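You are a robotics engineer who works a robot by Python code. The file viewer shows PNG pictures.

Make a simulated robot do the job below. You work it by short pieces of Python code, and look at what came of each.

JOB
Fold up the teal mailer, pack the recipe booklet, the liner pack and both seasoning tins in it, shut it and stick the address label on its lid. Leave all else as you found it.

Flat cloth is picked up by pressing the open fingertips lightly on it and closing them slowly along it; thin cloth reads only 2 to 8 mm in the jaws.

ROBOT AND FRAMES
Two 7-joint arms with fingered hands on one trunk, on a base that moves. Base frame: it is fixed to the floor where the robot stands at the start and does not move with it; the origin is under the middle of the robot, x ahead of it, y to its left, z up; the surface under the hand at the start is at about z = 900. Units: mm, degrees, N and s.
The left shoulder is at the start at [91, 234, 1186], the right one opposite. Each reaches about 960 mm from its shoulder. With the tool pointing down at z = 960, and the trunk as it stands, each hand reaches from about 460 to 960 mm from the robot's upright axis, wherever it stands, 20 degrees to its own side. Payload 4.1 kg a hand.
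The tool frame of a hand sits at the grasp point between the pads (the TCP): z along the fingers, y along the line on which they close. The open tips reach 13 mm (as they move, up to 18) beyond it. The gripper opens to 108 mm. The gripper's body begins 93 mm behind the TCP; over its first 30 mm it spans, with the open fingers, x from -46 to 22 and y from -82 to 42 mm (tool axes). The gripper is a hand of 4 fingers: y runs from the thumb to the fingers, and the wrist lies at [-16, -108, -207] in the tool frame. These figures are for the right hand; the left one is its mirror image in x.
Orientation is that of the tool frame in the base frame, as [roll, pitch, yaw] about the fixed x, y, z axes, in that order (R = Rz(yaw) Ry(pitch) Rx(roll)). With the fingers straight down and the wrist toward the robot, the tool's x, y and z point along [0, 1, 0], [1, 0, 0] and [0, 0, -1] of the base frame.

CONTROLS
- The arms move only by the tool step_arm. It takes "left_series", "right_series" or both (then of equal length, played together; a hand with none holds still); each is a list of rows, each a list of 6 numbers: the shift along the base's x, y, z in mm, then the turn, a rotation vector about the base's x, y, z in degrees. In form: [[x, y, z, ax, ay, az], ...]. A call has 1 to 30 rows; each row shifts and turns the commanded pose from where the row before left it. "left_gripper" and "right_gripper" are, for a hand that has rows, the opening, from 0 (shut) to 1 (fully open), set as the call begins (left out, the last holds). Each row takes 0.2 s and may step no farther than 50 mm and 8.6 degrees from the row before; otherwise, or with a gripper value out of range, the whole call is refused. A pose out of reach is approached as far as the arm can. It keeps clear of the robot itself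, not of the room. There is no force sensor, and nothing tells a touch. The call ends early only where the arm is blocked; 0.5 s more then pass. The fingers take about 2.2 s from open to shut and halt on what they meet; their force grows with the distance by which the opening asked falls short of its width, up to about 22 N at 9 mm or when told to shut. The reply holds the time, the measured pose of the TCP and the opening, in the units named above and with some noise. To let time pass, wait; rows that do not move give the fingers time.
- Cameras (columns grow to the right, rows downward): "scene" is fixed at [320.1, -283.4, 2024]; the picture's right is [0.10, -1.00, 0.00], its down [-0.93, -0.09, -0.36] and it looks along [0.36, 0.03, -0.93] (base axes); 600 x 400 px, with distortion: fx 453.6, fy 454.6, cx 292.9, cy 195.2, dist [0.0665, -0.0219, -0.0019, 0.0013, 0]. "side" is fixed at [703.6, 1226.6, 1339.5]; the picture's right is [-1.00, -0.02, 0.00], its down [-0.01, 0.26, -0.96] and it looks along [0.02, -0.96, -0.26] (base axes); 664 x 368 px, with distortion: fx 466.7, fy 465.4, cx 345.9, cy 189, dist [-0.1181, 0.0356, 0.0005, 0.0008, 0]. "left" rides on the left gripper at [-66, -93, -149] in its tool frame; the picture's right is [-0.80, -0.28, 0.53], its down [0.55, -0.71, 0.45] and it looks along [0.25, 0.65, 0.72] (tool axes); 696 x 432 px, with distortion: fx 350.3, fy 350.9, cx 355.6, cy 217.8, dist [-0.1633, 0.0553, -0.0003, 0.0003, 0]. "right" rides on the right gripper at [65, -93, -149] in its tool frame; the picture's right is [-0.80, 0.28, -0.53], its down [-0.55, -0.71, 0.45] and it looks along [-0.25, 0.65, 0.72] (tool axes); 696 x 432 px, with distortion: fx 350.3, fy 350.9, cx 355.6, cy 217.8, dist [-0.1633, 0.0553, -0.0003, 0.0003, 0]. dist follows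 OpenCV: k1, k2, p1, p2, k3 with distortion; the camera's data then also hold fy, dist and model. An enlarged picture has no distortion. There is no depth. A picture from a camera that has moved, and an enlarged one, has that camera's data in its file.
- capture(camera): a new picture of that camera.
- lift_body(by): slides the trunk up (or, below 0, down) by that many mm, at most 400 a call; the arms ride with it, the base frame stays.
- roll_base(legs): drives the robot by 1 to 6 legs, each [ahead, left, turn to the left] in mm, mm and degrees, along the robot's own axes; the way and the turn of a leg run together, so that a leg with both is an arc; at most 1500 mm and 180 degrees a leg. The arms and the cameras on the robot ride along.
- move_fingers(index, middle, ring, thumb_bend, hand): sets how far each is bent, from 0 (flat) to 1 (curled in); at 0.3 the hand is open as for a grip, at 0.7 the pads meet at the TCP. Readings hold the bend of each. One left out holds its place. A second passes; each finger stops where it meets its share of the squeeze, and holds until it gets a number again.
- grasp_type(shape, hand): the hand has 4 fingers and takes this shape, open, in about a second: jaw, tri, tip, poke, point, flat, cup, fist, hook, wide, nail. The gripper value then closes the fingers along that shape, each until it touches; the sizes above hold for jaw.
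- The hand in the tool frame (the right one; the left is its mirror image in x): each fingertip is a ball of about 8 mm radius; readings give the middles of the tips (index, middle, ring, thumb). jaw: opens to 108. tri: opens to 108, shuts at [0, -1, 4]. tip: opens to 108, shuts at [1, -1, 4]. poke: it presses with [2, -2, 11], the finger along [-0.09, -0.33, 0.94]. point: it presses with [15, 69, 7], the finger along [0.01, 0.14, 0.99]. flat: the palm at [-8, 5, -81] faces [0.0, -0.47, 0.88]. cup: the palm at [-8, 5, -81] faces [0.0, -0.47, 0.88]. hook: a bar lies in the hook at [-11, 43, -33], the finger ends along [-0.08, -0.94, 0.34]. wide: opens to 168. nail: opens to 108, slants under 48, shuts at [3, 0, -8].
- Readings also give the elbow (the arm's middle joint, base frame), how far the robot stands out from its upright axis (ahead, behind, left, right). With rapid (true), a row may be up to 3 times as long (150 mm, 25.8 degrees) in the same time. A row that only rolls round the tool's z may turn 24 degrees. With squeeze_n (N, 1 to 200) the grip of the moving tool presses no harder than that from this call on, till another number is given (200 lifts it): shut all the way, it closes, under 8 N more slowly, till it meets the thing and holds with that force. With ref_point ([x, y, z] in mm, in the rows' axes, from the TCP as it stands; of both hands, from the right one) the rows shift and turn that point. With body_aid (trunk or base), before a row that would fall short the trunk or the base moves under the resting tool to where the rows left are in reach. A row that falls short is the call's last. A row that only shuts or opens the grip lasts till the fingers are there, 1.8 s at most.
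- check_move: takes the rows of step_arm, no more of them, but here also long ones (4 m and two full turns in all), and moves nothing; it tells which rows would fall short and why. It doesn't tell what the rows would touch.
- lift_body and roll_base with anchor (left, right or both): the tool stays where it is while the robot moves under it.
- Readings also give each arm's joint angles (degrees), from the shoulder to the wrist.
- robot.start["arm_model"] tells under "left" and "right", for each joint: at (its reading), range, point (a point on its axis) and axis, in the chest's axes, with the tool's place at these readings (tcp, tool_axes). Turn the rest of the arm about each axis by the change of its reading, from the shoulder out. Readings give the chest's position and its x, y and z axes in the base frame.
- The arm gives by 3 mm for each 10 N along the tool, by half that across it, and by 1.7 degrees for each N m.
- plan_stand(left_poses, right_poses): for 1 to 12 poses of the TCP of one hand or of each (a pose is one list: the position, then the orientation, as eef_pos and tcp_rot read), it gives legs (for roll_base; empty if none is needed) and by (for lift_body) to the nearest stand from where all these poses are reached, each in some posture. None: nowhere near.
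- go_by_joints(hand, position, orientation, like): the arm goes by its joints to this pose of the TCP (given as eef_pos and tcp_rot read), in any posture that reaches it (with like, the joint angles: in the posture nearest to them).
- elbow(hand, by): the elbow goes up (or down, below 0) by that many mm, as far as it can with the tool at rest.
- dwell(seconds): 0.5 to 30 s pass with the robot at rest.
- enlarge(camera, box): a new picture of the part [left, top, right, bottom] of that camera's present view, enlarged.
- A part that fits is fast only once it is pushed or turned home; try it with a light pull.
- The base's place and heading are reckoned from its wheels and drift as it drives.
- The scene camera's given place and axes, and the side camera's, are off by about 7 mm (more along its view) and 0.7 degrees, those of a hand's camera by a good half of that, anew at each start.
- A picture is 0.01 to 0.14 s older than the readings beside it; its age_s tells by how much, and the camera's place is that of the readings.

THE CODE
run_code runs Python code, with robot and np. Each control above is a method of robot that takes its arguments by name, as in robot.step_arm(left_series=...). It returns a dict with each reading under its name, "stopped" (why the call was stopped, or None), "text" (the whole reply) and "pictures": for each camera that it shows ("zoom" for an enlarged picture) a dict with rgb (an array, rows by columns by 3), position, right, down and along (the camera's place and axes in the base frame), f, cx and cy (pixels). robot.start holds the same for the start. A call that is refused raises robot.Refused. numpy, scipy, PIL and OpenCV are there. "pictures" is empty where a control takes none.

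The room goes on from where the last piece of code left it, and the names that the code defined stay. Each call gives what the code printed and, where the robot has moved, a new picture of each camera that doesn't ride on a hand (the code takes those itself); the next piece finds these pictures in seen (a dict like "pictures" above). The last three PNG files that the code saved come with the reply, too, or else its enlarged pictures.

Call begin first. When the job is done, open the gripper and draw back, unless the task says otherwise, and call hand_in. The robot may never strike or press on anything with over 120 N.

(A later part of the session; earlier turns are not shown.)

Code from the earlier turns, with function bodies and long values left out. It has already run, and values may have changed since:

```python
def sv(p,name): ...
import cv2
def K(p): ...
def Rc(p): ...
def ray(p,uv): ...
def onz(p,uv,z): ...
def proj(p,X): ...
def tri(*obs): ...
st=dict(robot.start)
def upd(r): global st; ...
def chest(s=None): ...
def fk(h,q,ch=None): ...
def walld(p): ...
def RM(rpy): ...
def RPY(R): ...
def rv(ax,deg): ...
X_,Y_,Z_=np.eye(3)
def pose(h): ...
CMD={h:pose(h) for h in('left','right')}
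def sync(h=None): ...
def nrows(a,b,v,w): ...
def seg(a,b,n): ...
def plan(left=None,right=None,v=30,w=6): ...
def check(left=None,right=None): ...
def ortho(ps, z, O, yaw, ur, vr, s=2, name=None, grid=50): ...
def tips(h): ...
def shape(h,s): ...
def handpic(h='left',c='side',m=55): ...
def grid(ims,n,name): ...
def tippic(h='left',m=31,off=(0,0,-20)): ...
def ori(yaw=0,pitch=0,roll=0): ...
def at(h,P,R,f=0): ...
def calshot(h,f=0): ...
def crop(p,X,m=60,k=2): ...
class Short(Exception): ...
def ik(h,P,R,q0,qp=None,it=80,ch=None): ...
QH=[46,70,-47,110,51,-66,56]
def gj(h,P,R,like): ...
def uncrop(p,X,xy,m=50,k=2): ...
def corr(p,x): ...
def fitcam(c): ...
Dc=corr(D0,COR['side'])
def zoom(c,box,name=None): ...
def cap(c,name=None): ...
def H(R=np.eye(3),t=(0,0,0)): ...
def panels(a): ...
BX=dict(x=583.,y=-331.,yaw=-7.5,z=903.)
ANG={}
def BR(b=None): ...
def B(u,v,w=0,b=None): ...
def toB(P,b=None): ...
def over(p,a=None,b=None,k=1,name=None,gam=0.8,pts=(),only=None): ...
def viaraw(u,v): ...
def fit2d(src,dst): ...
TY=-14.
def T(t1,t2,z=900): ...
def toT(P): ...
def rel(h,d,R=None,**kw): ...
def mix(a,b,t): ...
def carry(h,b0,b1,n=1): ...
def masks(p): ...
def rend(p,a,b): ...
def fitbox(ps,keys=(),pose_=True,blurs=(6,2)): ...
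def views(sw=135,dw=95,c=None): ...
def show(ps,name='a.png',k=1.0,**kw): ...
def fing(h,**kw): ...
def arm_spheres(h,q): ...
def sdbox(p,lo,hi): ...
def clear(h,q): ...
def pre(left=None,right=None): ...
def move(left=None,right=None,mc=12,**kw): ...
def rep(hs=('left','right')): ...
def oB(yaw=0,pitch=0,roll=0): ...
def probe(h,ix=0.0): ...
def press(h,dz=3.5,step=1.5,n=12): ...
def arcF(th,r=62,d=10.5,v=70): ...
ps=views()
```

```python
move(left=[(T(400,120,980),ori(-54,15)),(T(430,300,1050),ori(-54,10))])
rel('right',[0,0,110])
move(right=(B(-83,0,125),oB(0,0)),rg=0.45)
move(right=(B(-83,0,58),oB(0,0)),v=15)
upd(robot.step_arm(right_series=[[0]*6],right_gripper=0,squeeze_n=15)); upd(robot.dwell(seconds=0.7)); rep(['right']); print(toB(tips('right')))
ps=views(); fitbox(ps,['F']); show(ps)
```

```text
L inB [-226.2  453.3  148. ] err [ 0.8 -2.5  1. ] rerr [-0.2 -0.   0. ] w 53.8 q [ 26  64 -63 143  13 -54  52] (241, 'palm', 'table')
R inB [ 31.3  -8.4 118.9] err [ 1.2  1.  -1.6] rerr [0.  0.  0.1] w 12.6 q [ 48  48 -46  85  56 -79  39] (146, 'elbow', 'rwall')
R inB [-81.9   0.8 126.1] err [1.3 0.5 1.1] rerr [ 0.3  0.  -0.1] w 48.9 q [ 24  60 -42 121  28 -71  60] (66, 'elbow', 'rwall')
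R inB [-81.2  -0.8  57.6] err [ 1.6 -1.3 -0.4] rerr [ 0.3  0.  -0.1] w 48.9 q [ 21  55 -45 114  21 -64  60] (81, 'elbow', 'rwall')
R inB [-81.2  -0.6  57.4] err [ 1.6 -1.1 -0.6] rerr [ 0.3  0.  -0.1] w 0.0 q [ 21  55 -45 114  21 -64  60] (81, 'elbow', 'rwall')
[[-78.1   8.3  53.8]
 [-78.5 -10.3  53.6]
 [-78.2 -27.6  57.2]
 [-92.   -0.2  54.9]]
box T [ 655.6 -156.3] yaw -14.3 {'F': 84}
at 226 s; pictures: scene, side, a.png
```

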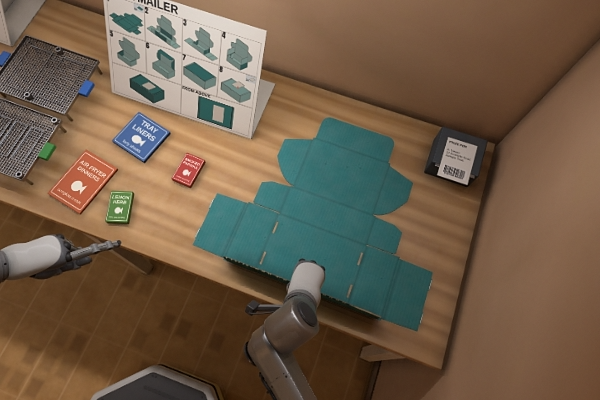

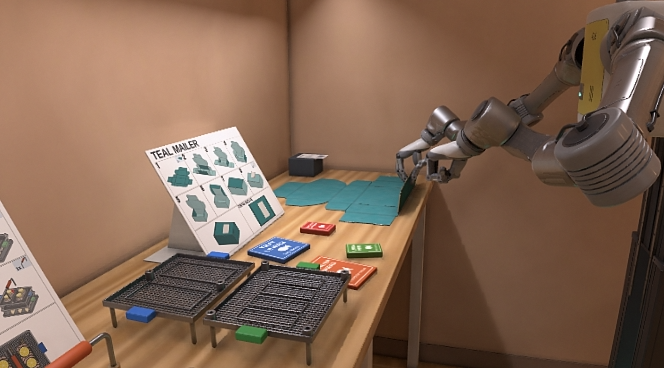

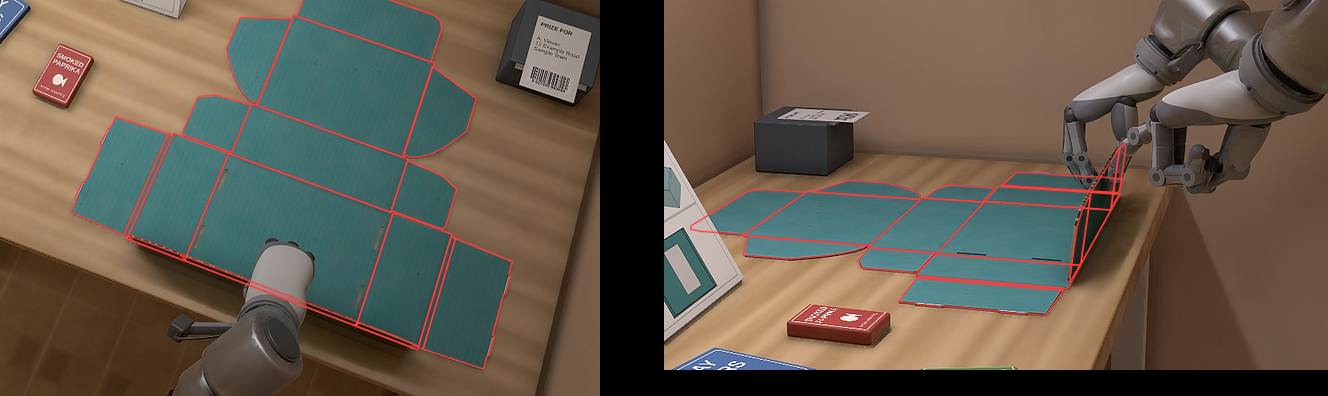

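```python
def mkb(t1,t2,yaw=TY): c=T(t1,t2); return dict(x=c[0],y=c[1],yaw=yaw,z=903.)
rel('right',[0,0,4],quiet=True)
b=mkb(635,-75); move(right=carry('right',BX,b),v=12); BX.update(b)
ps=views(); fitbox(ps,['F'])
b=mkb(570,-15); move(right=carry('right',BX,b),v=12); BX.update(b)
ps=views(); fitbox(ps,['F']); show(ps)
```

```text
R inB [-101.5   79.9   61.3] err [ 1.9 -1.4 -0.7] rerr [-0.2 -0.  -0.1] w 0.0 q [ 23  48 -50 119  14 -74  65] (116, 'elbow', 'rwall')
box T [631.6 -87.5] yaw -21.8 {'F': 82}
R inB [-150.4   53.4   61. ] err [-0.3 -1.  -1. ] rerr [-0.2  0.  -0.1] w 0.0 q [ 20  45 -55 127   8 -79  64] (131, 'elbow', 'rwall')
box T [568.8 -16.2] yaw -14.4 {'F': 88}
at 231 s; pictures: scene, side, a.png
```

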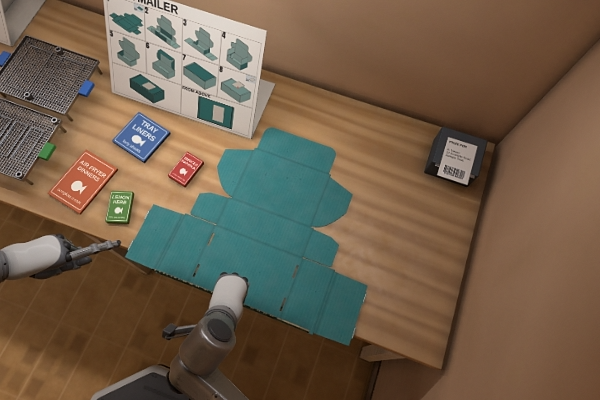

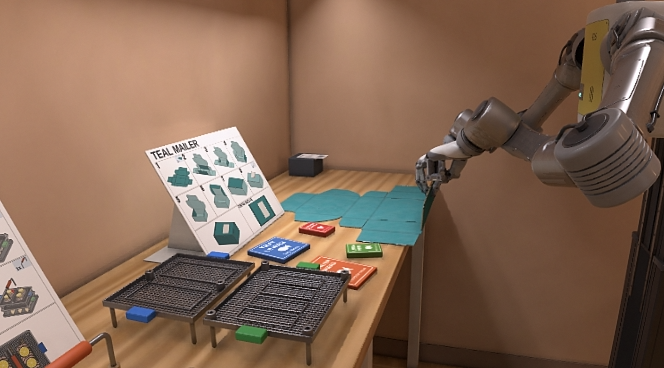

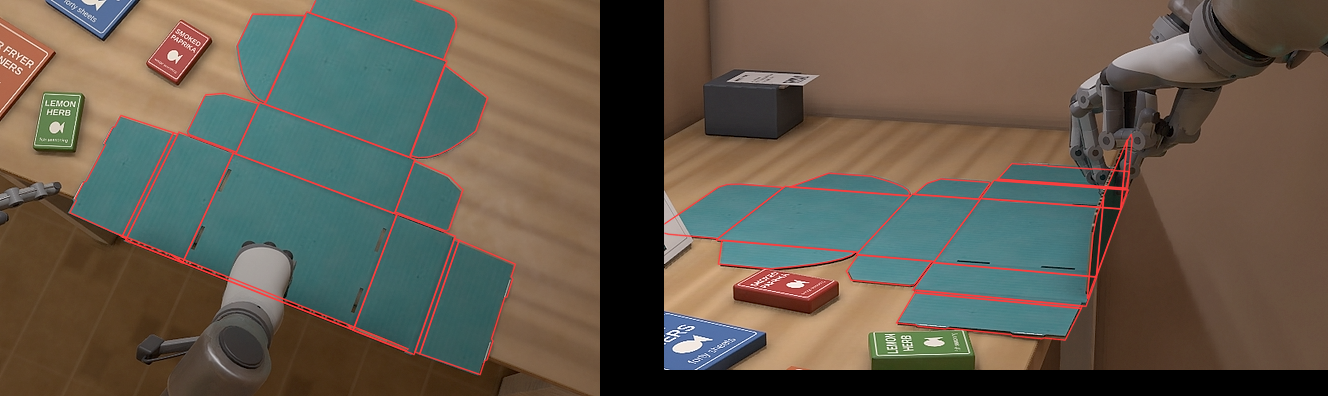

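```python
move(left=(T(620,480,1200),ori(0,0)))
ims=[]
def hp(tag):
    upd(robot.dwell(seconds=2)); print(tag,st['left_fingertips'],st['left_bend'])
    P,R=pose('left'); uv=proj(Dc,P+R@np.array([0,10,-70]))[0]; p=zoom('side',[uv[0]-108,uv[1]-60,uv[0]+108,uv[1]+60]); im=np.asarray(p['rgb']).copy()
    for y in range(-100,151,50):
        for z in range(-150,1,50):
            u=proj(p,P+R@np.array([0,y,z]))[0]; cv2.circle(im,(int(u[0]),int(u[1])),2,(255,255,0) if (y or z) else (255,0,0),-1)
    ims.append(im)
hp('probe')
shape('left','flat'); hp('flat')
fing('left',thumb_bend=0.0); hp('flat t0')
fing('left',middle=1.0,ring=1.0); hp('flat t0 mr1')
grid(ims,2,'a.png')
```

```text
L inB [ 47.7 494.8 297.3] err [-0.2 -1.8  0.3] rerr [-0.2  0.1 -0.4] w 53.8 q [ 52  70 -48 122  49 -84  75] (308, 'palm', 'racks')
probe [[-13.2, 103.2, -27.6], [10.1, -7.9, -55.4], [26.7, -10.0, -67.9], [-10.5, 34.3, -28.0]] [0.01, 0.96, 1.0, 1.0]
flat [[-13.2, 103.2, -27.6], [11.6, 114.8, -20.7], [34.9, 104.7, -27.0], [-14.0, 53.7, -30.3]] [0.01, 0.0, 0.0, 0.7]
flat t0 [[-13.2, 103.2, -27.6], [11.6, 114.8, -20.7], [34.9, 104.7, -27.0], [10.2, -81.7, -8.0]] [0.01, 0.0, 0.0, 0.03]
flat t0 mr1 [[-13.2, 103.2, -27.6], [11.9, -17.1, -15.0], [26.1, -20.3, -20.8], [10.2, -81.7, -8.0]] [0.01, 0.8, 0.81, 0.02]
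at 246 s; pictures: scene, side, a.png
```

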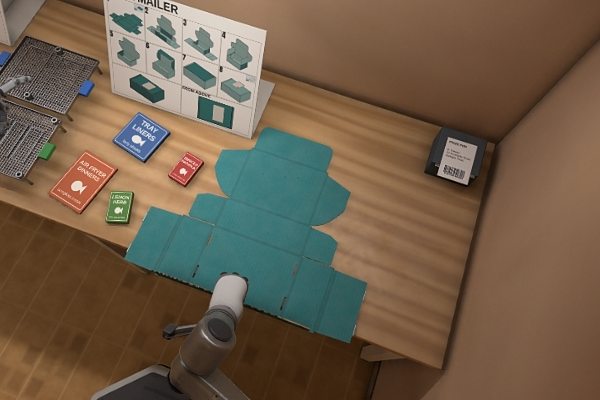

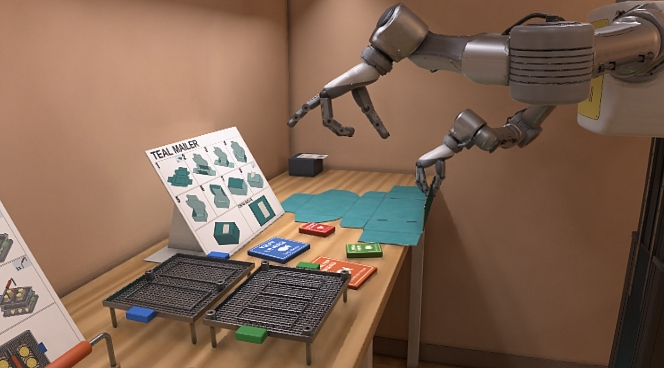

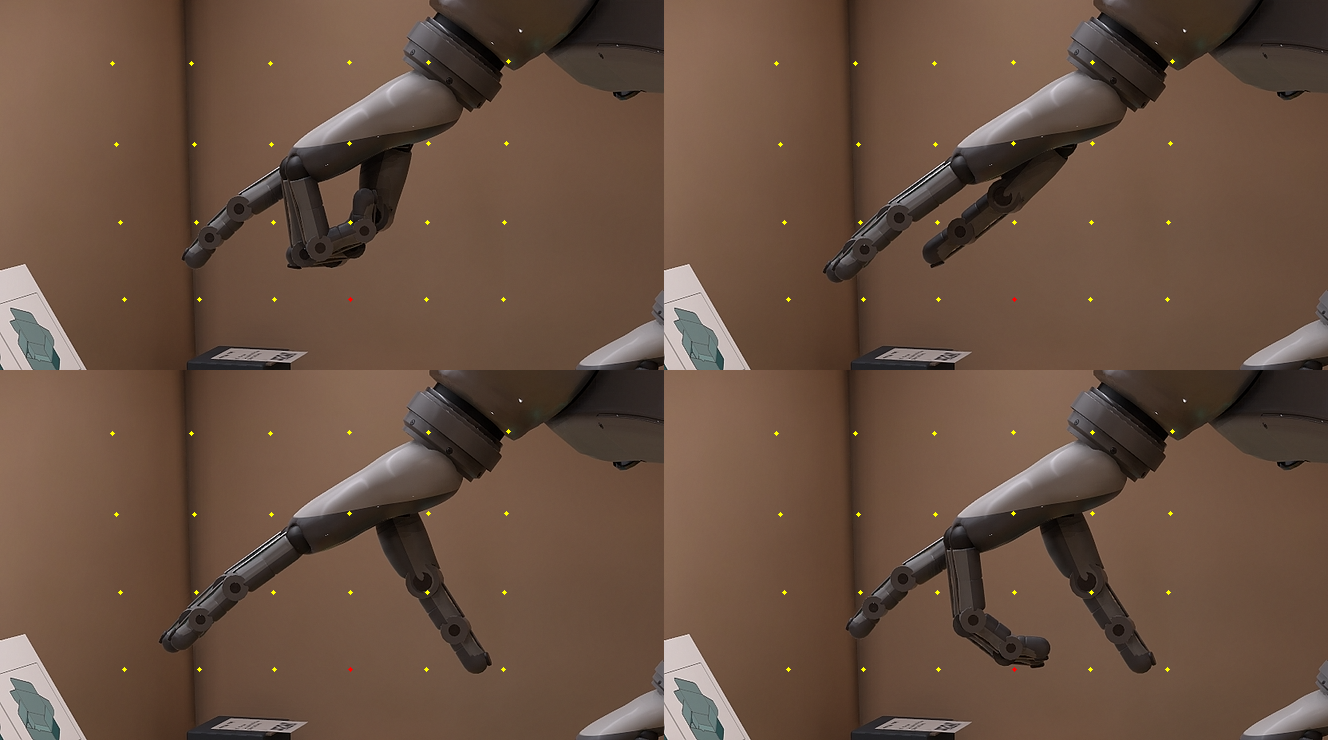

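```python
shape('left','point'); upd(robot.dwell(seconds=1)); fing('left',index=0.0); upd(robot.dwell(seconds=2.5)); print(st['left_fingertips'])
def arcB(th,r=62,d=10.5,v=95):
    t=np.radians(th); return B(81.5+r*np.cos(t)+d*np.sin(t),v,r*np.sin(t)-d*np.cos(t))
def tilt(h,ang,P0R0=None):
    P,R=P0R0 or CMD[h]; piv=T(517,0,900); M=rv(T(0,1,0),-ang) if ang else np.eye(3); return (piv+M@(P-piv),M@R)
c,C=chest()
for dz in(0,-90,-160):
    ch=(c+[0,0,dz],C); print('dz',dz)
    for n,h,t in(('under','left',at('left',B(120,100,40),oB(-90,12))),('45','left',at('left',arcB(45),oB(-98,15))),('90','left',at('left',arcB(90),oB(-100,10))),('135','left',at('left',arcB(137),oB(-90,0))),('tilt','right',tilt('right',30))):
        q,e,pts=ik(h,*t,st[h+'_joint angles'] if h=='right' else QH,ch=ch); print(n,np.round(q),round(e,1),toT(pts[3]))
```

```text
[[-12.9, 104.1, -27.1], [10.3, -7.2, -60.3], [27.0, -11.0, -67.7], [-10.9, 34.0, -27.5]]
dz 0
under [ 62.   7. -31.  21.  91. -68. -90.] 2.0 [ 411.1  358.1 1228.7]
45 [  66.    4.  -29.   11.   93.  -73. -102.] 49.4 [ 402.7  369.3 1211.1]
90 [ 65.   6. -34.  21.  91. -75. -93.] 2.5 [ 417.8  348.3 1245.3]
135 [ 60.  31. -72.  77.  95. -48. -45.] 0.0 [ 400.1  507.3 1242.6]
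tilt [  1.  42. -57. 118. -45. -56.  79.] 0.0 [  74.7 -316.7 1084.2]
dz -90
under [ 63.  25. -57.  54. 110. -59. -68.] 0.0 [ 417.4  462.5 1164.3]
45 [ 72.   6. -27.  11.  92. -78. -96.] 17.1 [ 423.1  371.2 1162.8]
90 [ 66.  23. -56.  52. 111. -69. -74.] 0.0 [ 427.1  444.4 1181.4]
135 [ 63.  36. -67.  87.  93. -55. -37.] 0.0 [ 405.2  532.3 1188.1]
tilt [  7.  46. -59. 133. -35. -69.  72.] 0.0 [ 113.4 -336.7 1016.4]
dz -160
under [ 66.  30. -56.  64. 109. -61. -59.] 0.0 [ 421.2  489.8 1121.9]
45 [ 73.  15. -48.  28. 113. -77. -84.] 0.0 [ 441.4  383.9 1145.2]
90 [ 69.  28. -55.  61. 111. -71. -65.] 0.0 [ 431.7  469.4 1139.6]
135 [ 67.  39. -63.  92.  95. -60. -32.] 0.0 [ 410.1  542.7 1147.9]
tilt [ 14.  47. -58. 143. -27. -80.  67.] 0.0 [ 155.3 -342.2  963.7]
at 252 s; pictures: scene, side
```

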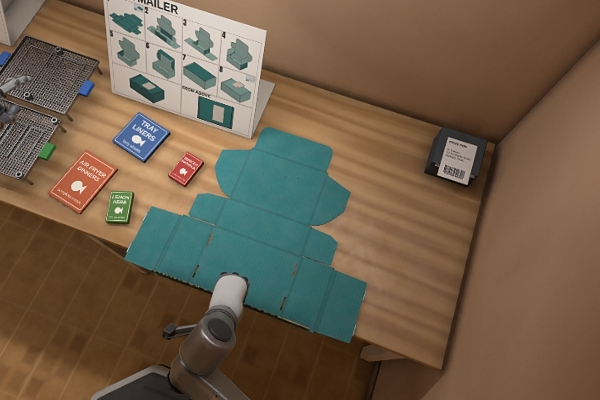

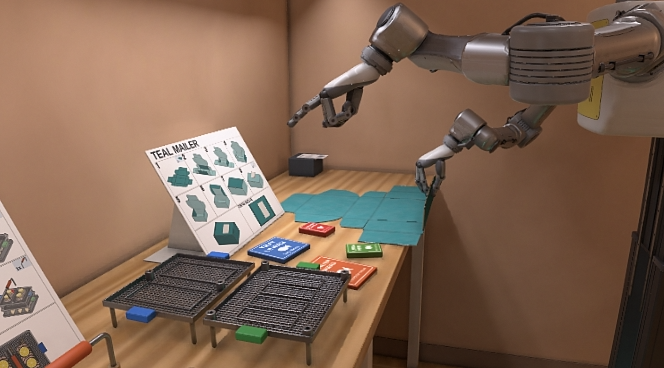

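```python
r=upd(robot.lift_body(by=-110,anchor='both')); rep()
rel('right',[0,0,-4],quiet=True)
P0=CMD['right']
for a in(8,16,24):
    move(right=tilt('right',a,P0),v=6,w=3)
ps=views(); grid([p['rgb'] for p in ps],2,'a.png')
```

```text
L inB [ 49.6 496.2 297.2] err [ 2.  -1.   0.2] rerr [-0.2  0.1 -0.4] w 55.4 q [ 62  72 -43 121  61 -92  71] (311, 'palm', 'racks')
R inB [-79.5   0.7  61.1] err [-0.8 -1.5 -0.9] rerr [-0.1 -0.2 -0. ] w 0.0 q [ 29  48 -50 139  21 -92  65] (122, 'elbow', 'rwall')
R inB [-87.3   1.2  54. ] err [-0.2 -1.   0.4] rerr [-0.2 -0.   0.2] w 0.0 q [ 24  48 -53 140   6 -88  66] (119, 'elbow', 'rwall')
R inB [-95.6   0.1  48.9] err [-1.3 -1.8  0.8] rerr [-0.3 -0.1 -0.1] w 0.0 q [ 18  48 -56 140  -9 -83  66] (117, 'elbow', 'rwall')
R inB [-102.7    1.1   42.6] err [-1.4 -0.7  1. ] rerr [-0.3 -0.2 -0.1] w 0.0 q [ 13  48 -59 138 -23 -77  69] (115, 'elbow', 'rwall')
at 259 s; pictures: scene, side, a.png
```

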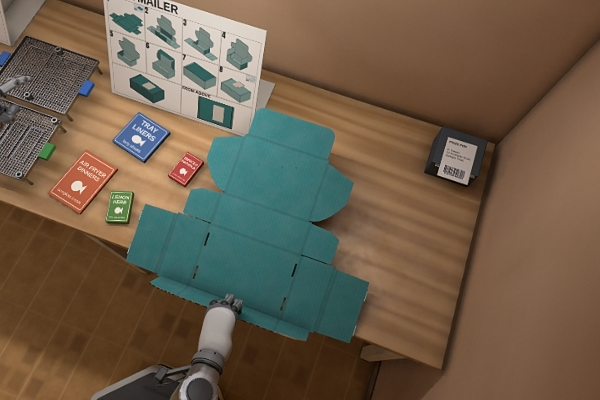

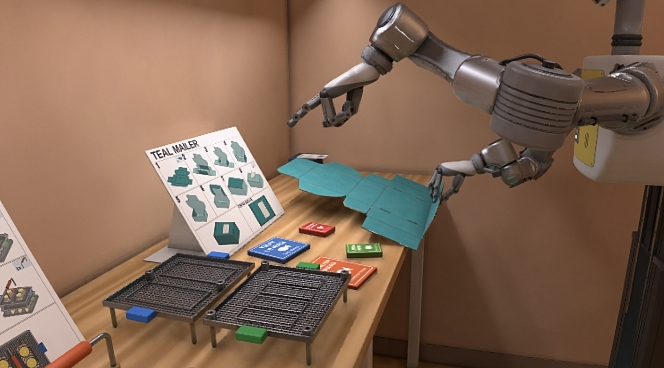

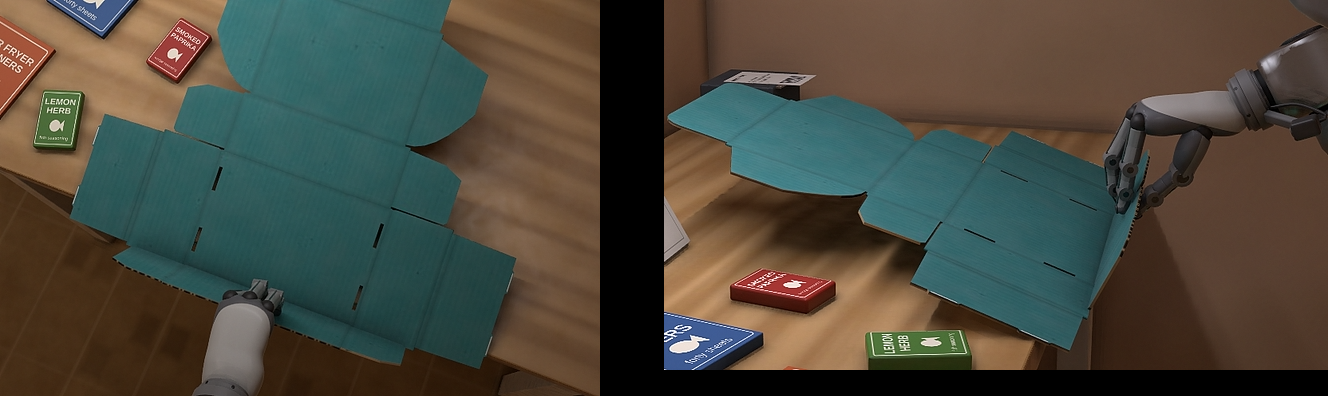

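```python
move(right=tilt('right',31,P0),v=6,w=3)
Rl=oB(-90,12)
print(pre(left=[at('left',B(122,300,190),Rl),at('left',B(122,230,60),Rl),at('left',B(122,95,50),Rl)]))
move(left=at('left',B(122,300,190),Rl))
move(left=at('left',B(122,225,58),Rl))
ps=views(); grid([p['rgb'] for p in ps],2,'a.png')
```

```text
R inB [-107.    -0.    34.5] err [-0.9 -1.9 -0.8] rerr [0.  0.1 0.2] w 0.0 q [  9  47 -60 135 -35 -71  72] (115, 'elbow', 'rwall')
{'left': ((83, 'palm', 'table'), [61, 23, -47, 57, 100, -65, -63], 0.0)}
L inB [136.6 396.3 141.3] err [ 1.6 -0.3 -0.5] rerr [-0.  -0.1 -0.1] w 55.4 q [ 61  45 -36  67 110 -83 -64] (185, 'wrist7', 'racks')
L inB [135.5 320.9  11.8] err [ 0.5 -0.4  2. ] rerr [-0.2  0.1  0. ] w 55.4 q [ 56  34 -41  61 104 -74 -69] (96, 'palm', 'table')
at 266 s; pictures: scene, side, a.png
```

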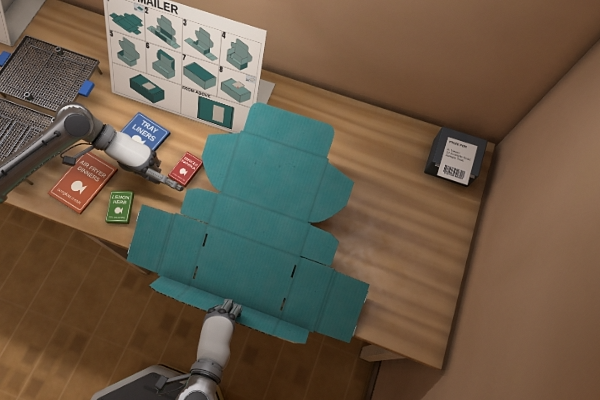

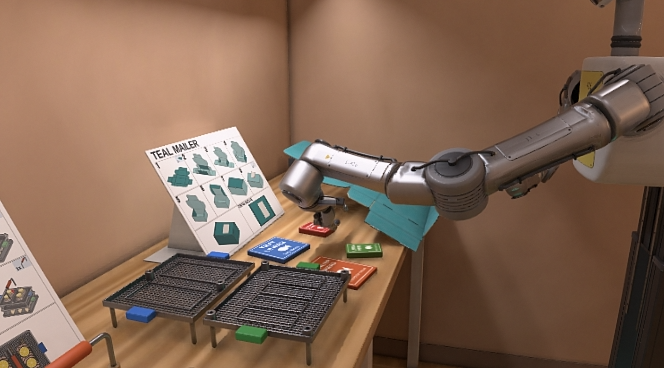

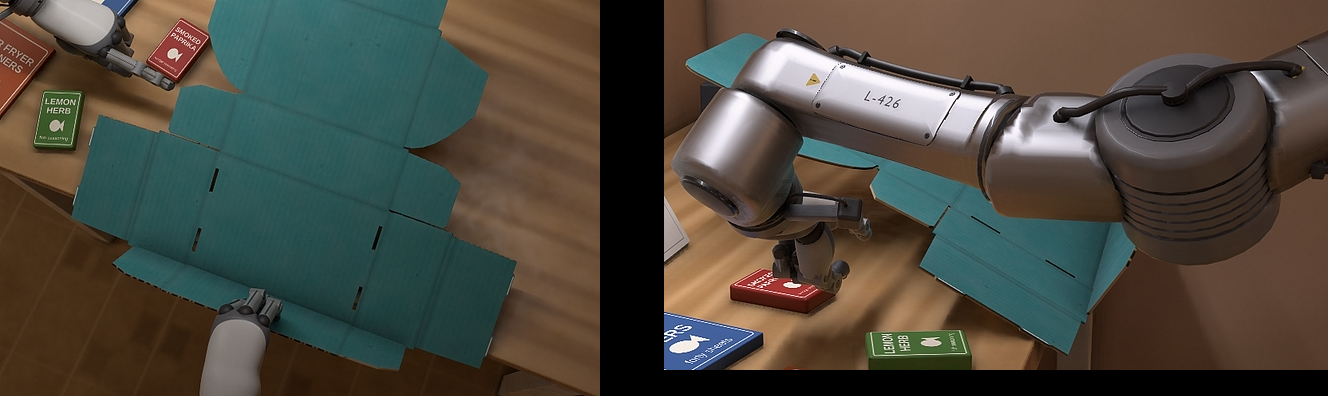

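```python
move(left=[at('left',B(125,150,52),Rl),at('left',B(128,92,42),Rl)],v=15)
move(right=tilt('right',19,P0),v=5,w=3)
move(left=at('left',B(134,92,24),oB(-90,3)),right=tilt('right',11,P0),v=5,w=2)
ps=views(); grid([p['rgb'] for p in ps],2,'a.png'); cap('right','b.png'); cap('left','c.png')
```

```text
L inB [142.2 186.9  -3.7] err [ 1.  -1.6  2.5] rerr [-0.   0.2  0. ] w 54.1 q [ 60  22 -45  56  98 -66 -64] (79, 'palm', 'table')
R inB [-97.1   1.7  44. ] err [ 0.2 -0.5 -1.8] rerr [ 0.2  0.1 -0. ] w 0.0 q [ 16  47 -57 140 -14 -81  66] (117, 'elbow', 'rwall')
L inB [148.5 195.5  -8.2] err [ 0.6 -1.4  2.6] rerr [-0.2  0.1  0. ] w 58.9 q [ 63  21 -50  55  93 -68 -59] (75, 'palm', 'table')
R inB [-89.9  -0.4  49.6] err [-0.4 -2.6 -2.1] rerr [ 0.2 -0.1 -0.1] w 0.0 q [ 22  48 -54 141   1 -87  66] (118, 'elbow', 'rwall')
at 273 s; pictures: scene, side, a.png, b.png, c.png
```

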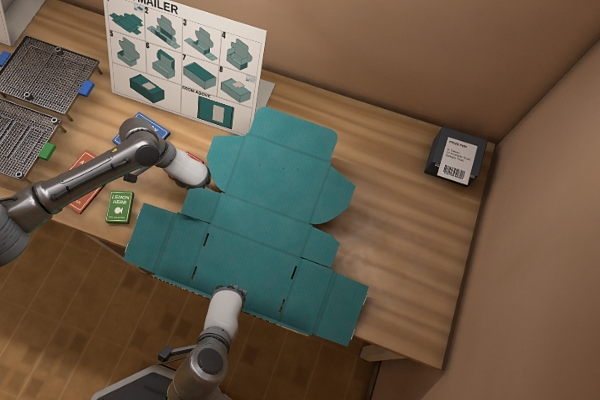

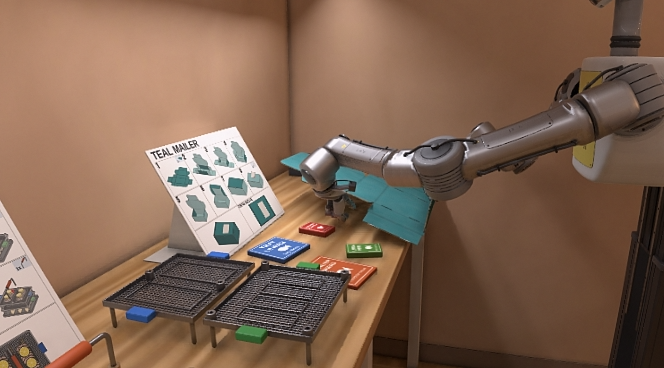

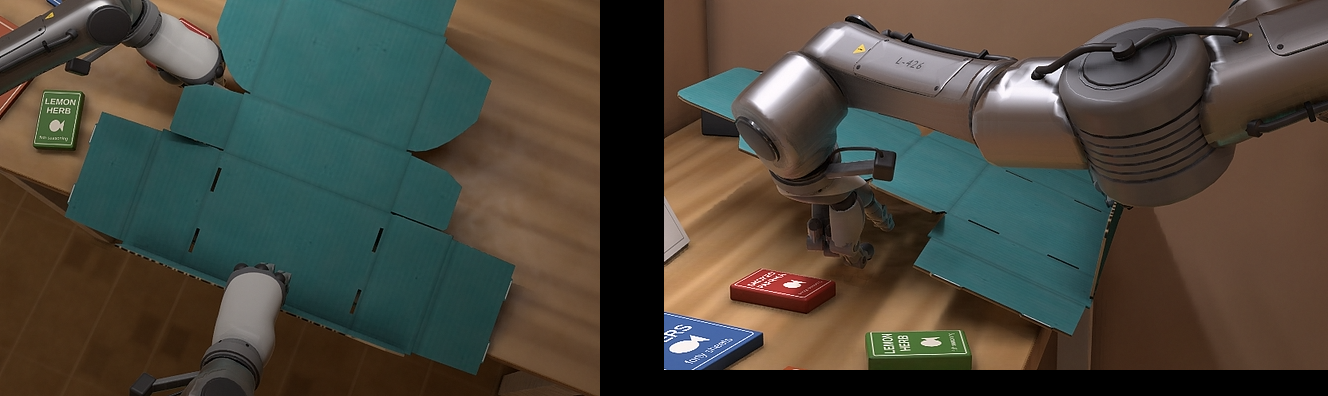

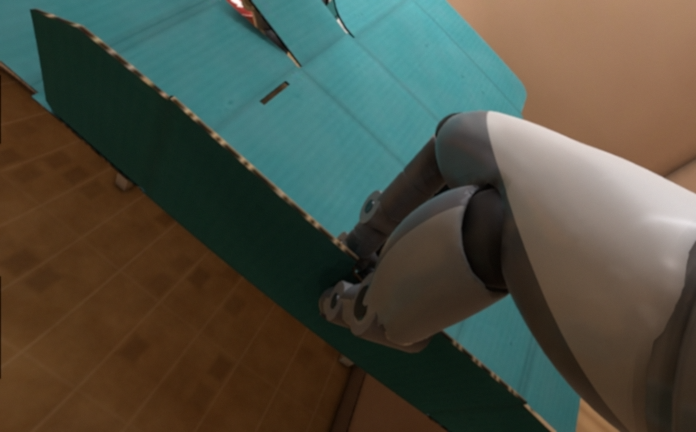

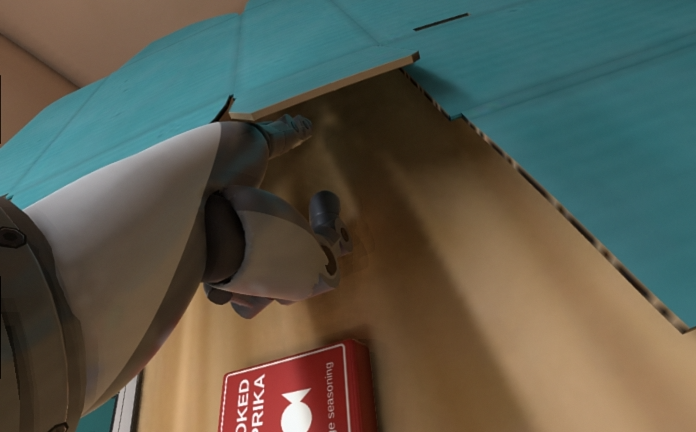

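```python
def lean(R,ang): return rv(BR()@Y_,-ang)@R if ang else R
upd(robot.step_arm(right_series=[[0]*6],right_gripper=0.45,squeeze_n=200)); upd(robot.dwell(seconds=0.5))
P,R=CMD['right']; move(right=(P-R[:,2]*60+[0,0,15],None))
Rh=lean(oB(80,0),8)
print(pre(right=[(B(-60,0,150),oB(30,0)),(B(5,25,130),Rh),(B(5,25,12),Rh)]))
move(right=[(B(-60,0,150),oB(30,0)),(B(5,25,130),Rh)],rg=1.0)
move(right=(B(5,25,50),Rh))
ps=views(); grid([p['rgb'] for p in ps],2,'a.png')
```

```text
R inB [-101.8   -0.9  125.3] err [-0.9 -2.8 -0.3] rerr [-0.1 -0.1  0. ] w 48.1 q [  13   -5  -17  144  -13 -110    3] (215, 'palm', 'table')
{'right': ((91, 'palm', 'table'), [25, 18, -12, 110, 53, -95, -43], 37.3)}
R inB [  6.7  23.  128.6] err [ 1.1 -2.3 -1.4] rerr [-0.1  0.   0.2] w 105.9 q [ 36  34 -17 119  69 -93 -25] (187, 'elbow', 'table')
R inB [ 4.7 21.  48.2] err [-1.3 -3.8 -1.8] rerr [-0.1  0.   0.2] w 105.9 q [ 29  32 -20 115  63 -87 -32] (130, 'palm', 'table')
at 282 s; pictures: scene, side, a.png
```

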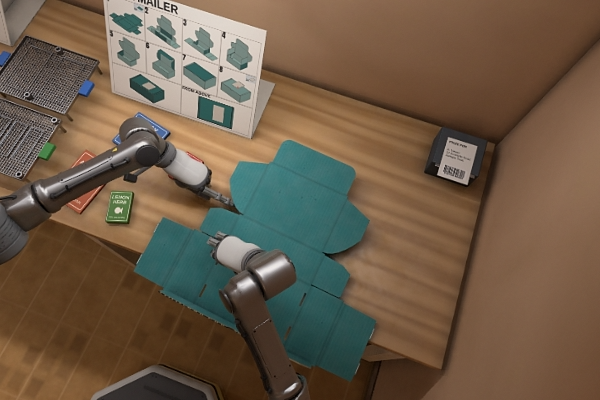

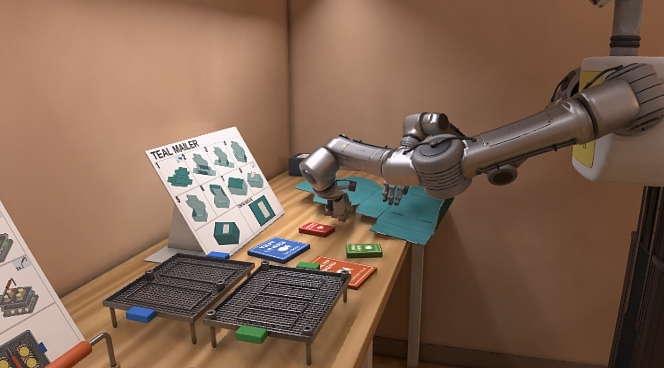

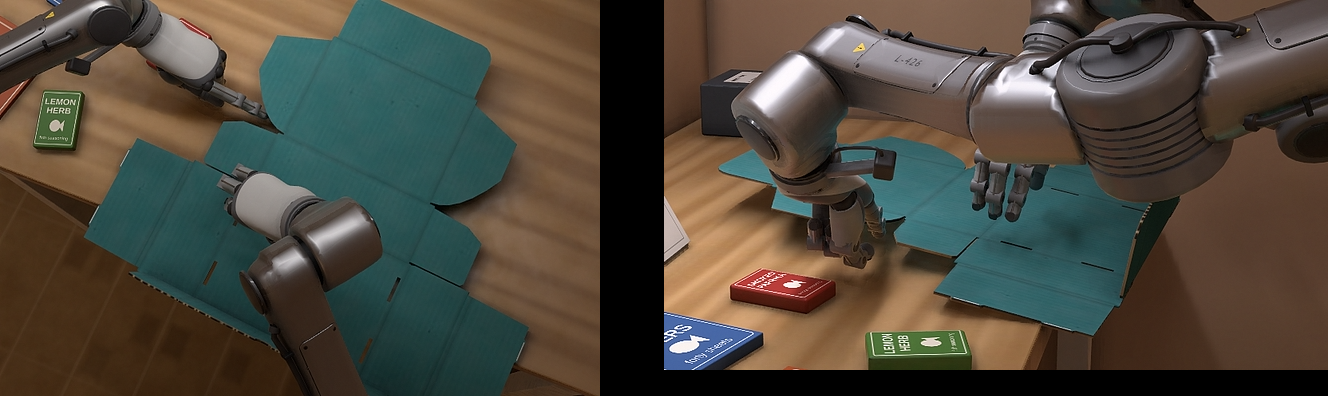

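```python
BX.update(mkb(520,-45,-26))
ps=views(150,110); fitbox(ps,['F'],blurs=(10,5,2)); show(ps)
print(toT(B(75,0)),toT(tips('left')[0]),toB(tips('left')[0]),toB(tips('right')))
cap('left','b.png')
```

```text
box T [517.4 -57.3] yaw -18.9 {'F': 82}
[592.2 -63.7 903. ] [713.3  78.2 924.5] [183.6 151.7  21.5] [[ 47.5 127.1  44.5]
 [ 64.9 126.4  46.7]
 [ 84.  125.8  53.1]
 [ 52.2   5.5  45.6]]
at 283 s; pictures: a.png, b.png
```

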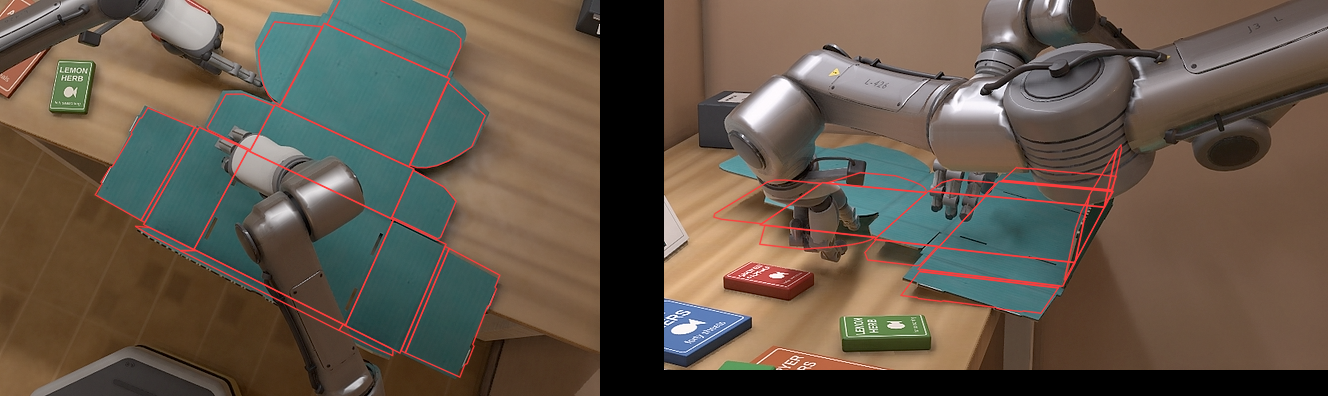

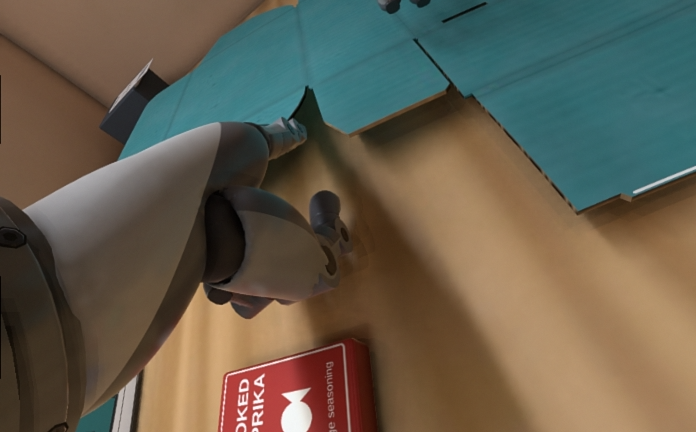

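```python
Rh=lean(oB(85,0),4)
move(right=(B(40,25,32),Rh),v=10)
move(right=(B(40,25,14),Rh),v=4); press('right',5)
ANG['B']=12
ps=views(150,110); fitbox(ps,['F','B','DL'],blurs=(5,2)); show(ps); print(toB(tips('left')[0])); cap('left','b.png')
```

```text
R inB [39.4 23.1 29.9] err [-1.2 -1.7 -2.1] rerr [ 0.1 -0.2  0.1] w 105.9 q [ 26  35 -18 114  69 -88 -36] (111, 'palm', 'table')
R inB [40.2 22.6 13. ] err [-0.6 -2.4 -1. ] rerr [ 0.1 -0.2  0.1] w 105.9 q [ 25  35 -18 112  68 -86 -37] (94, 'palm', 'table')
press 6 6.300000000000068 [ 8.2  8.4 13.7  6.4]
box T [512.7 -62.1] yaw -22.1 {'F': 89, 'B': -1, 'DL': 15}
[170.9 161.4  26.8]
at 290 s; pictures: scene, side, a.png, b.png
```

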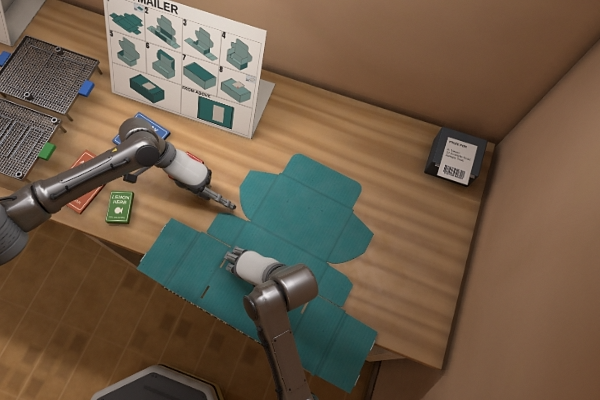

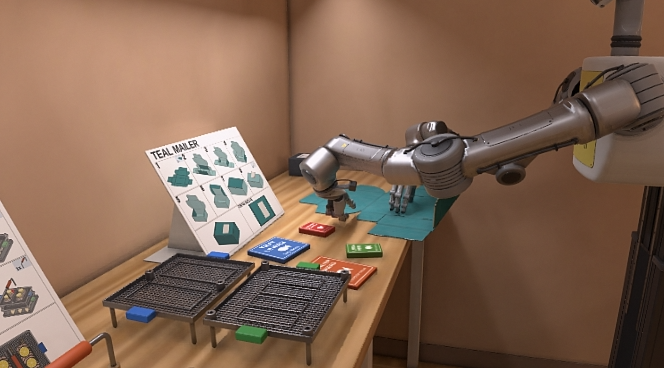

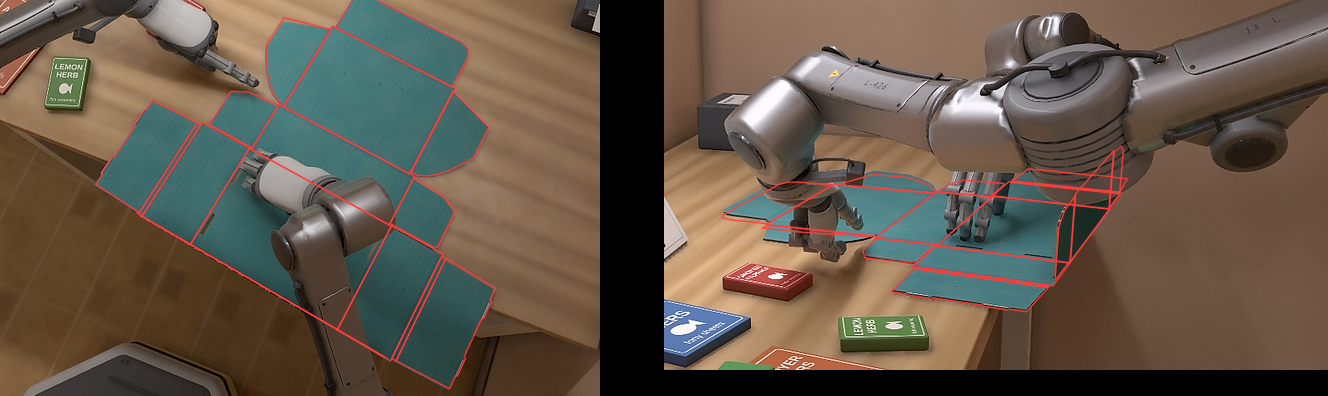

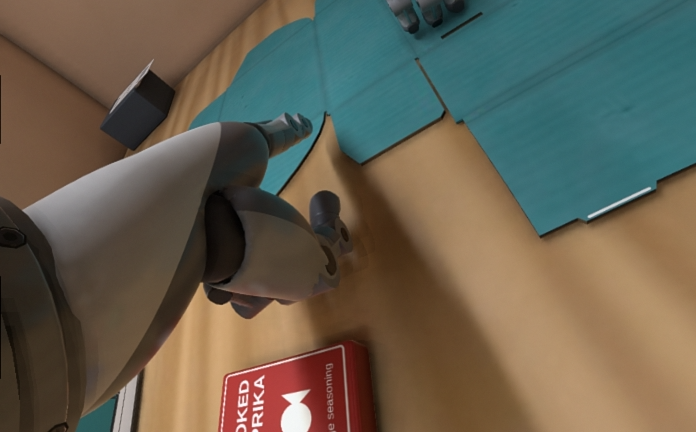

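```python
ANG.update(B=0,DL=0); fitbox(ps,['F'])
move(left=at('left',B(170,190,90),oB(-80,3)))
shape('left','nail'); upd(robot.dwell(seconds=1))
Rn=oB(-45,8)
move(left=(B(190,170,70),Rn),lg=0.44); upd(robot.dwell(seconds=1.5)); print(st['left_fingertips'])
move(left=at('left',B(180,178,16),Rn,3),v=15)
for i in range(10):
    rel('left',[0,0,-1.5],quiet=True); e=pose('left')[0]-CMD['left'][0]; print(toB(tips('left')[3]),toB(tips('left')[0]),e)
    if toB(tips('left')[3])[2]<9 and e[2]>3: break
u=proj(Dc,tips('left')[3])[0]; zoom('side',[u[0]-54,u[1]-40,u[0]+54,u[1]+20],'a.png'); cap('left','b.png')
```

```text
box T [512.7 -62.2] yaw -22.2 {'F': 89, 'B': 0, 'DL': 0}
L inB [162.7 294.7  55.9] err [-1.4 -1.   1.2] rerr [0.1 0.2 0.1] w 58.9 q [ 64  29 -49  66  94 -70 -50] (139, 'palm', 'table')
L inB [189.7 169.9  71.6] err [-0.3  0.   1.6] rerr [ 0.2  0.1 -0.1] w 39.0 q [ 62  22 -56  80  55 -52  11] (155, 'palm', 'card1')
[[0.5, 31.9, -7.6], [10.2, -5.1, -50.5], [27.2, -7.6, -60.0], [2.1, -31.9, -8.9]]
L inB [201.9 151.8  13.6] err [-0.4 -1.5  2. ] rerr [ 0.2 -0.  -0.1] w 47.6 q [ 61  16 -58  70  54 -46   6] (98, 'palm', 'table')
[180.1 176.9  15.8] [223.7 130.8  23.2] [-0.4 -1.1  1.2]
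[180.9 176.4  14.7] [224.5 130.3  22.1] [ 0.1 -1.9  1.6]
[181.3 177.   13. ] [224.8 131.   20.4] [ 0.7 -1.4  1.4]
[182.1 176.3  10.6] [225.7 130.2  18. ] [ 1.2 -2.4  0.5]
[180.6 175.8  11.1] [224.2 129.7  18.5] [-0.4 -2.3  2.5]
[180.  176.2   7.8] [223.6 130.1  15.2] [-0.8 -1.7  0.7]
[180.2 176.5   7.2] [223.8 130.4  14.6] [-0.5 -1.5  1.6]
[181.2 177.3   7. ] [224.8 131.3  14.4] [ 0.8 -1.1  2.9]
[181.3 177.3   6.6] [224.9 131.4  14. ] [ 0.9 -1.1  4. ]
at 304 s; pictures: scene, side, a.png, b.png
```

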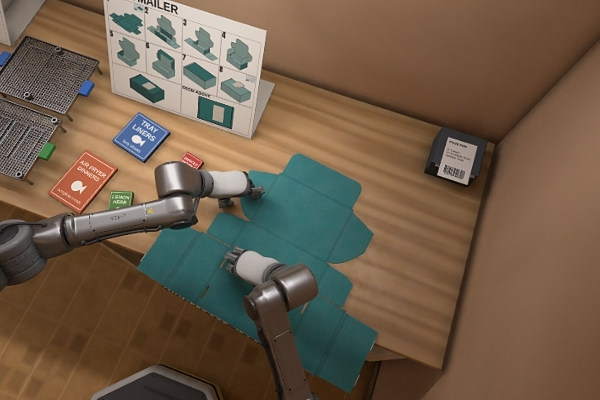

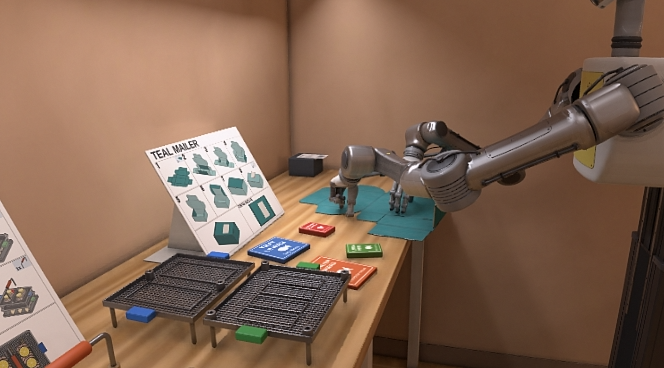

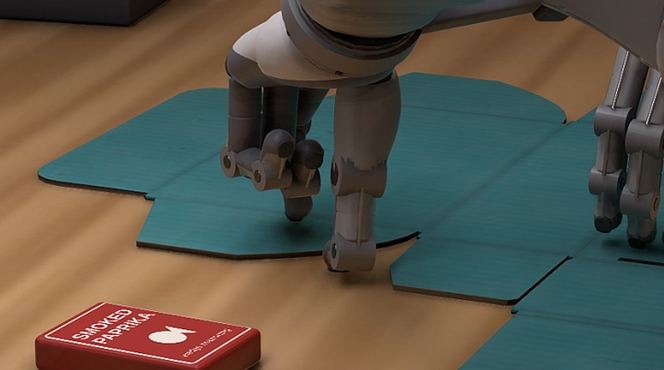

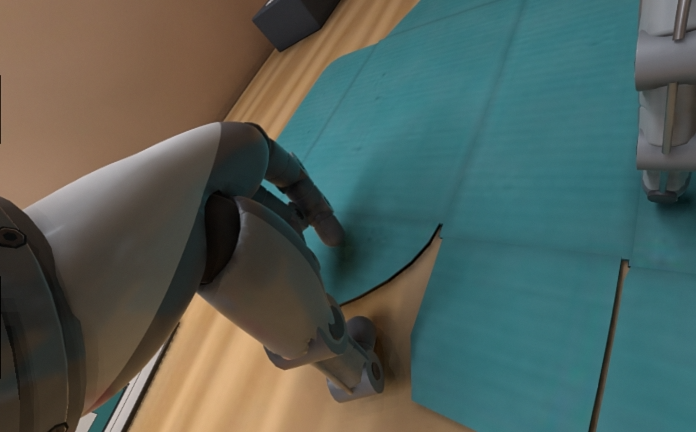

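```python
dn=BR()@np.array([0.707,-0.707,0])
rel('left',[0,0,1.0],quiet=True)
ims=[]
for k in range(4):
    rel('left',dn*(14 if k==0 else 6),v=2,quiet=True); print(toB(tips('left')[3]),pose('left')[0]-CMD['left'][0],st['left_fingertips'][3])
    ims.append(cap('left')['rgb'][150:,200:560])
grid(ims,4,'b.png')
u=proj(Dc,tips('left')[3])[0]; zoom('side',[u[0]-54,u[1]-40,u[0]+54,u[1]+20],'a.png'); rep()
```

```text
[191.8 167.    5.5] [ 1.3 -0.8  1.8] [1.8, -31.0, -9.0]
[194.  164.1   5.7] [ 0.4 -0.1  2.7] [1.8, -32.5, -8.4]
[195.4 161.7   5.9] [-0.5  0.4  3. ] [1.9, -35.0, -8.6]
[200.7 157.2   6.5] [0.1 1.2 3. ] [1.4, -33.5, -9.0]
L inB [224.  131.9   2.1] err [0.1 1.2 3. ] rerr [0.3 0.1 0. ] w 48.3 q [ 64  10 -58  58  59 -43   1] (88, 'palm', 'table')
R inB [44.4 31.1 10.7] err [ 1.1 -2.3  7.2] rerr [ 0.7 -1.3 -0.4] w 100.6 q [ 25  35 -18 112  68 -85 -38] (93, 'palm', 'table')
at 312 s; pictures: scene, side, b.png, a.png
```

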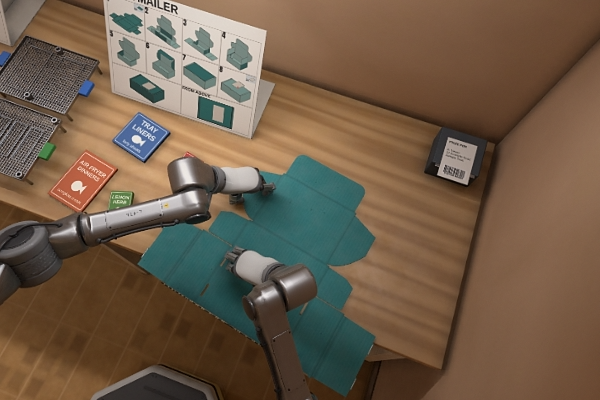

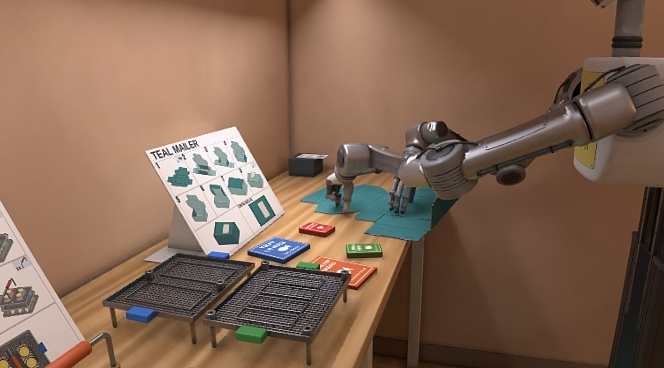

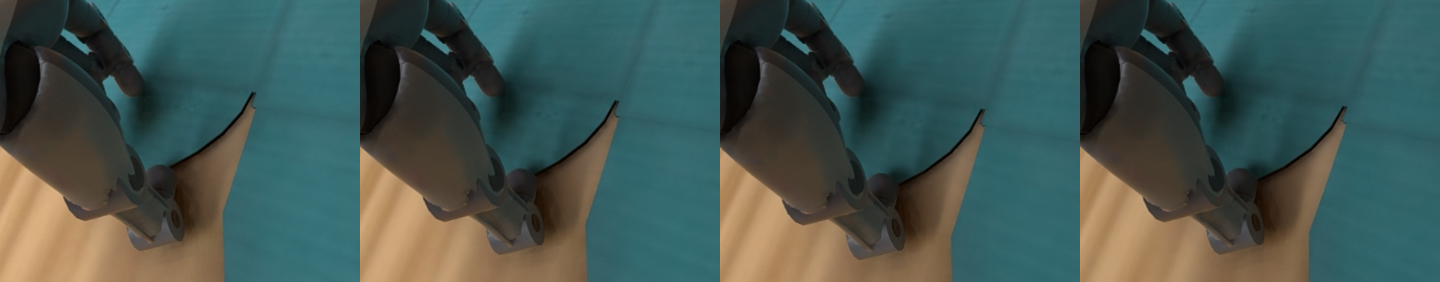

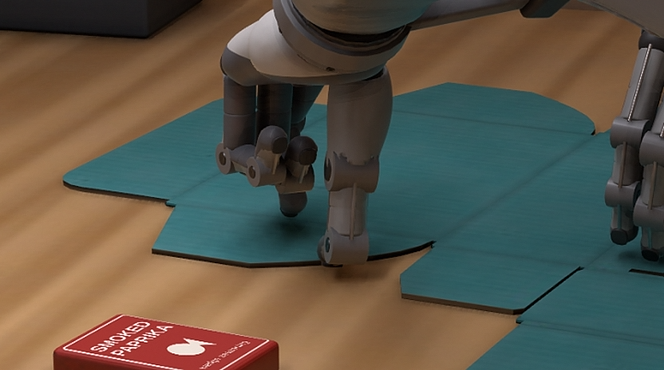

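```python
ims=[]
for k in range(3):
    rel('left',dn*1.5+[0,0,5],v=2,quiet=True); print(toB(tips('left')[3]),pose('left')[0]-CMD['left'][0],st['left_fingertips'][3])
    u=proj(Dc,tips('left')[3])[0]; ims.append(zoom('side',[u[0]-54,u[1]-40,u[0]+54,u[1]+20])['rgb'][100:,100:560])
grid(ims,3,'a.png'); cap('left','b.png')
```

```text
[206.  154.7   6.4] [ 1.6  0.4 -0.7] [2.5, -30.9, -7.4]
[205.  154.9  13.3] [ 0.9  1.4 -0.6] [2.2, -31.9, -9.3]
[206.5 154.7  17.6] [ 1.6  2.  -1.3] [2.2, -31.9, -9.3]
at 318 s; pictures: scene, side, a.png, b.png
```

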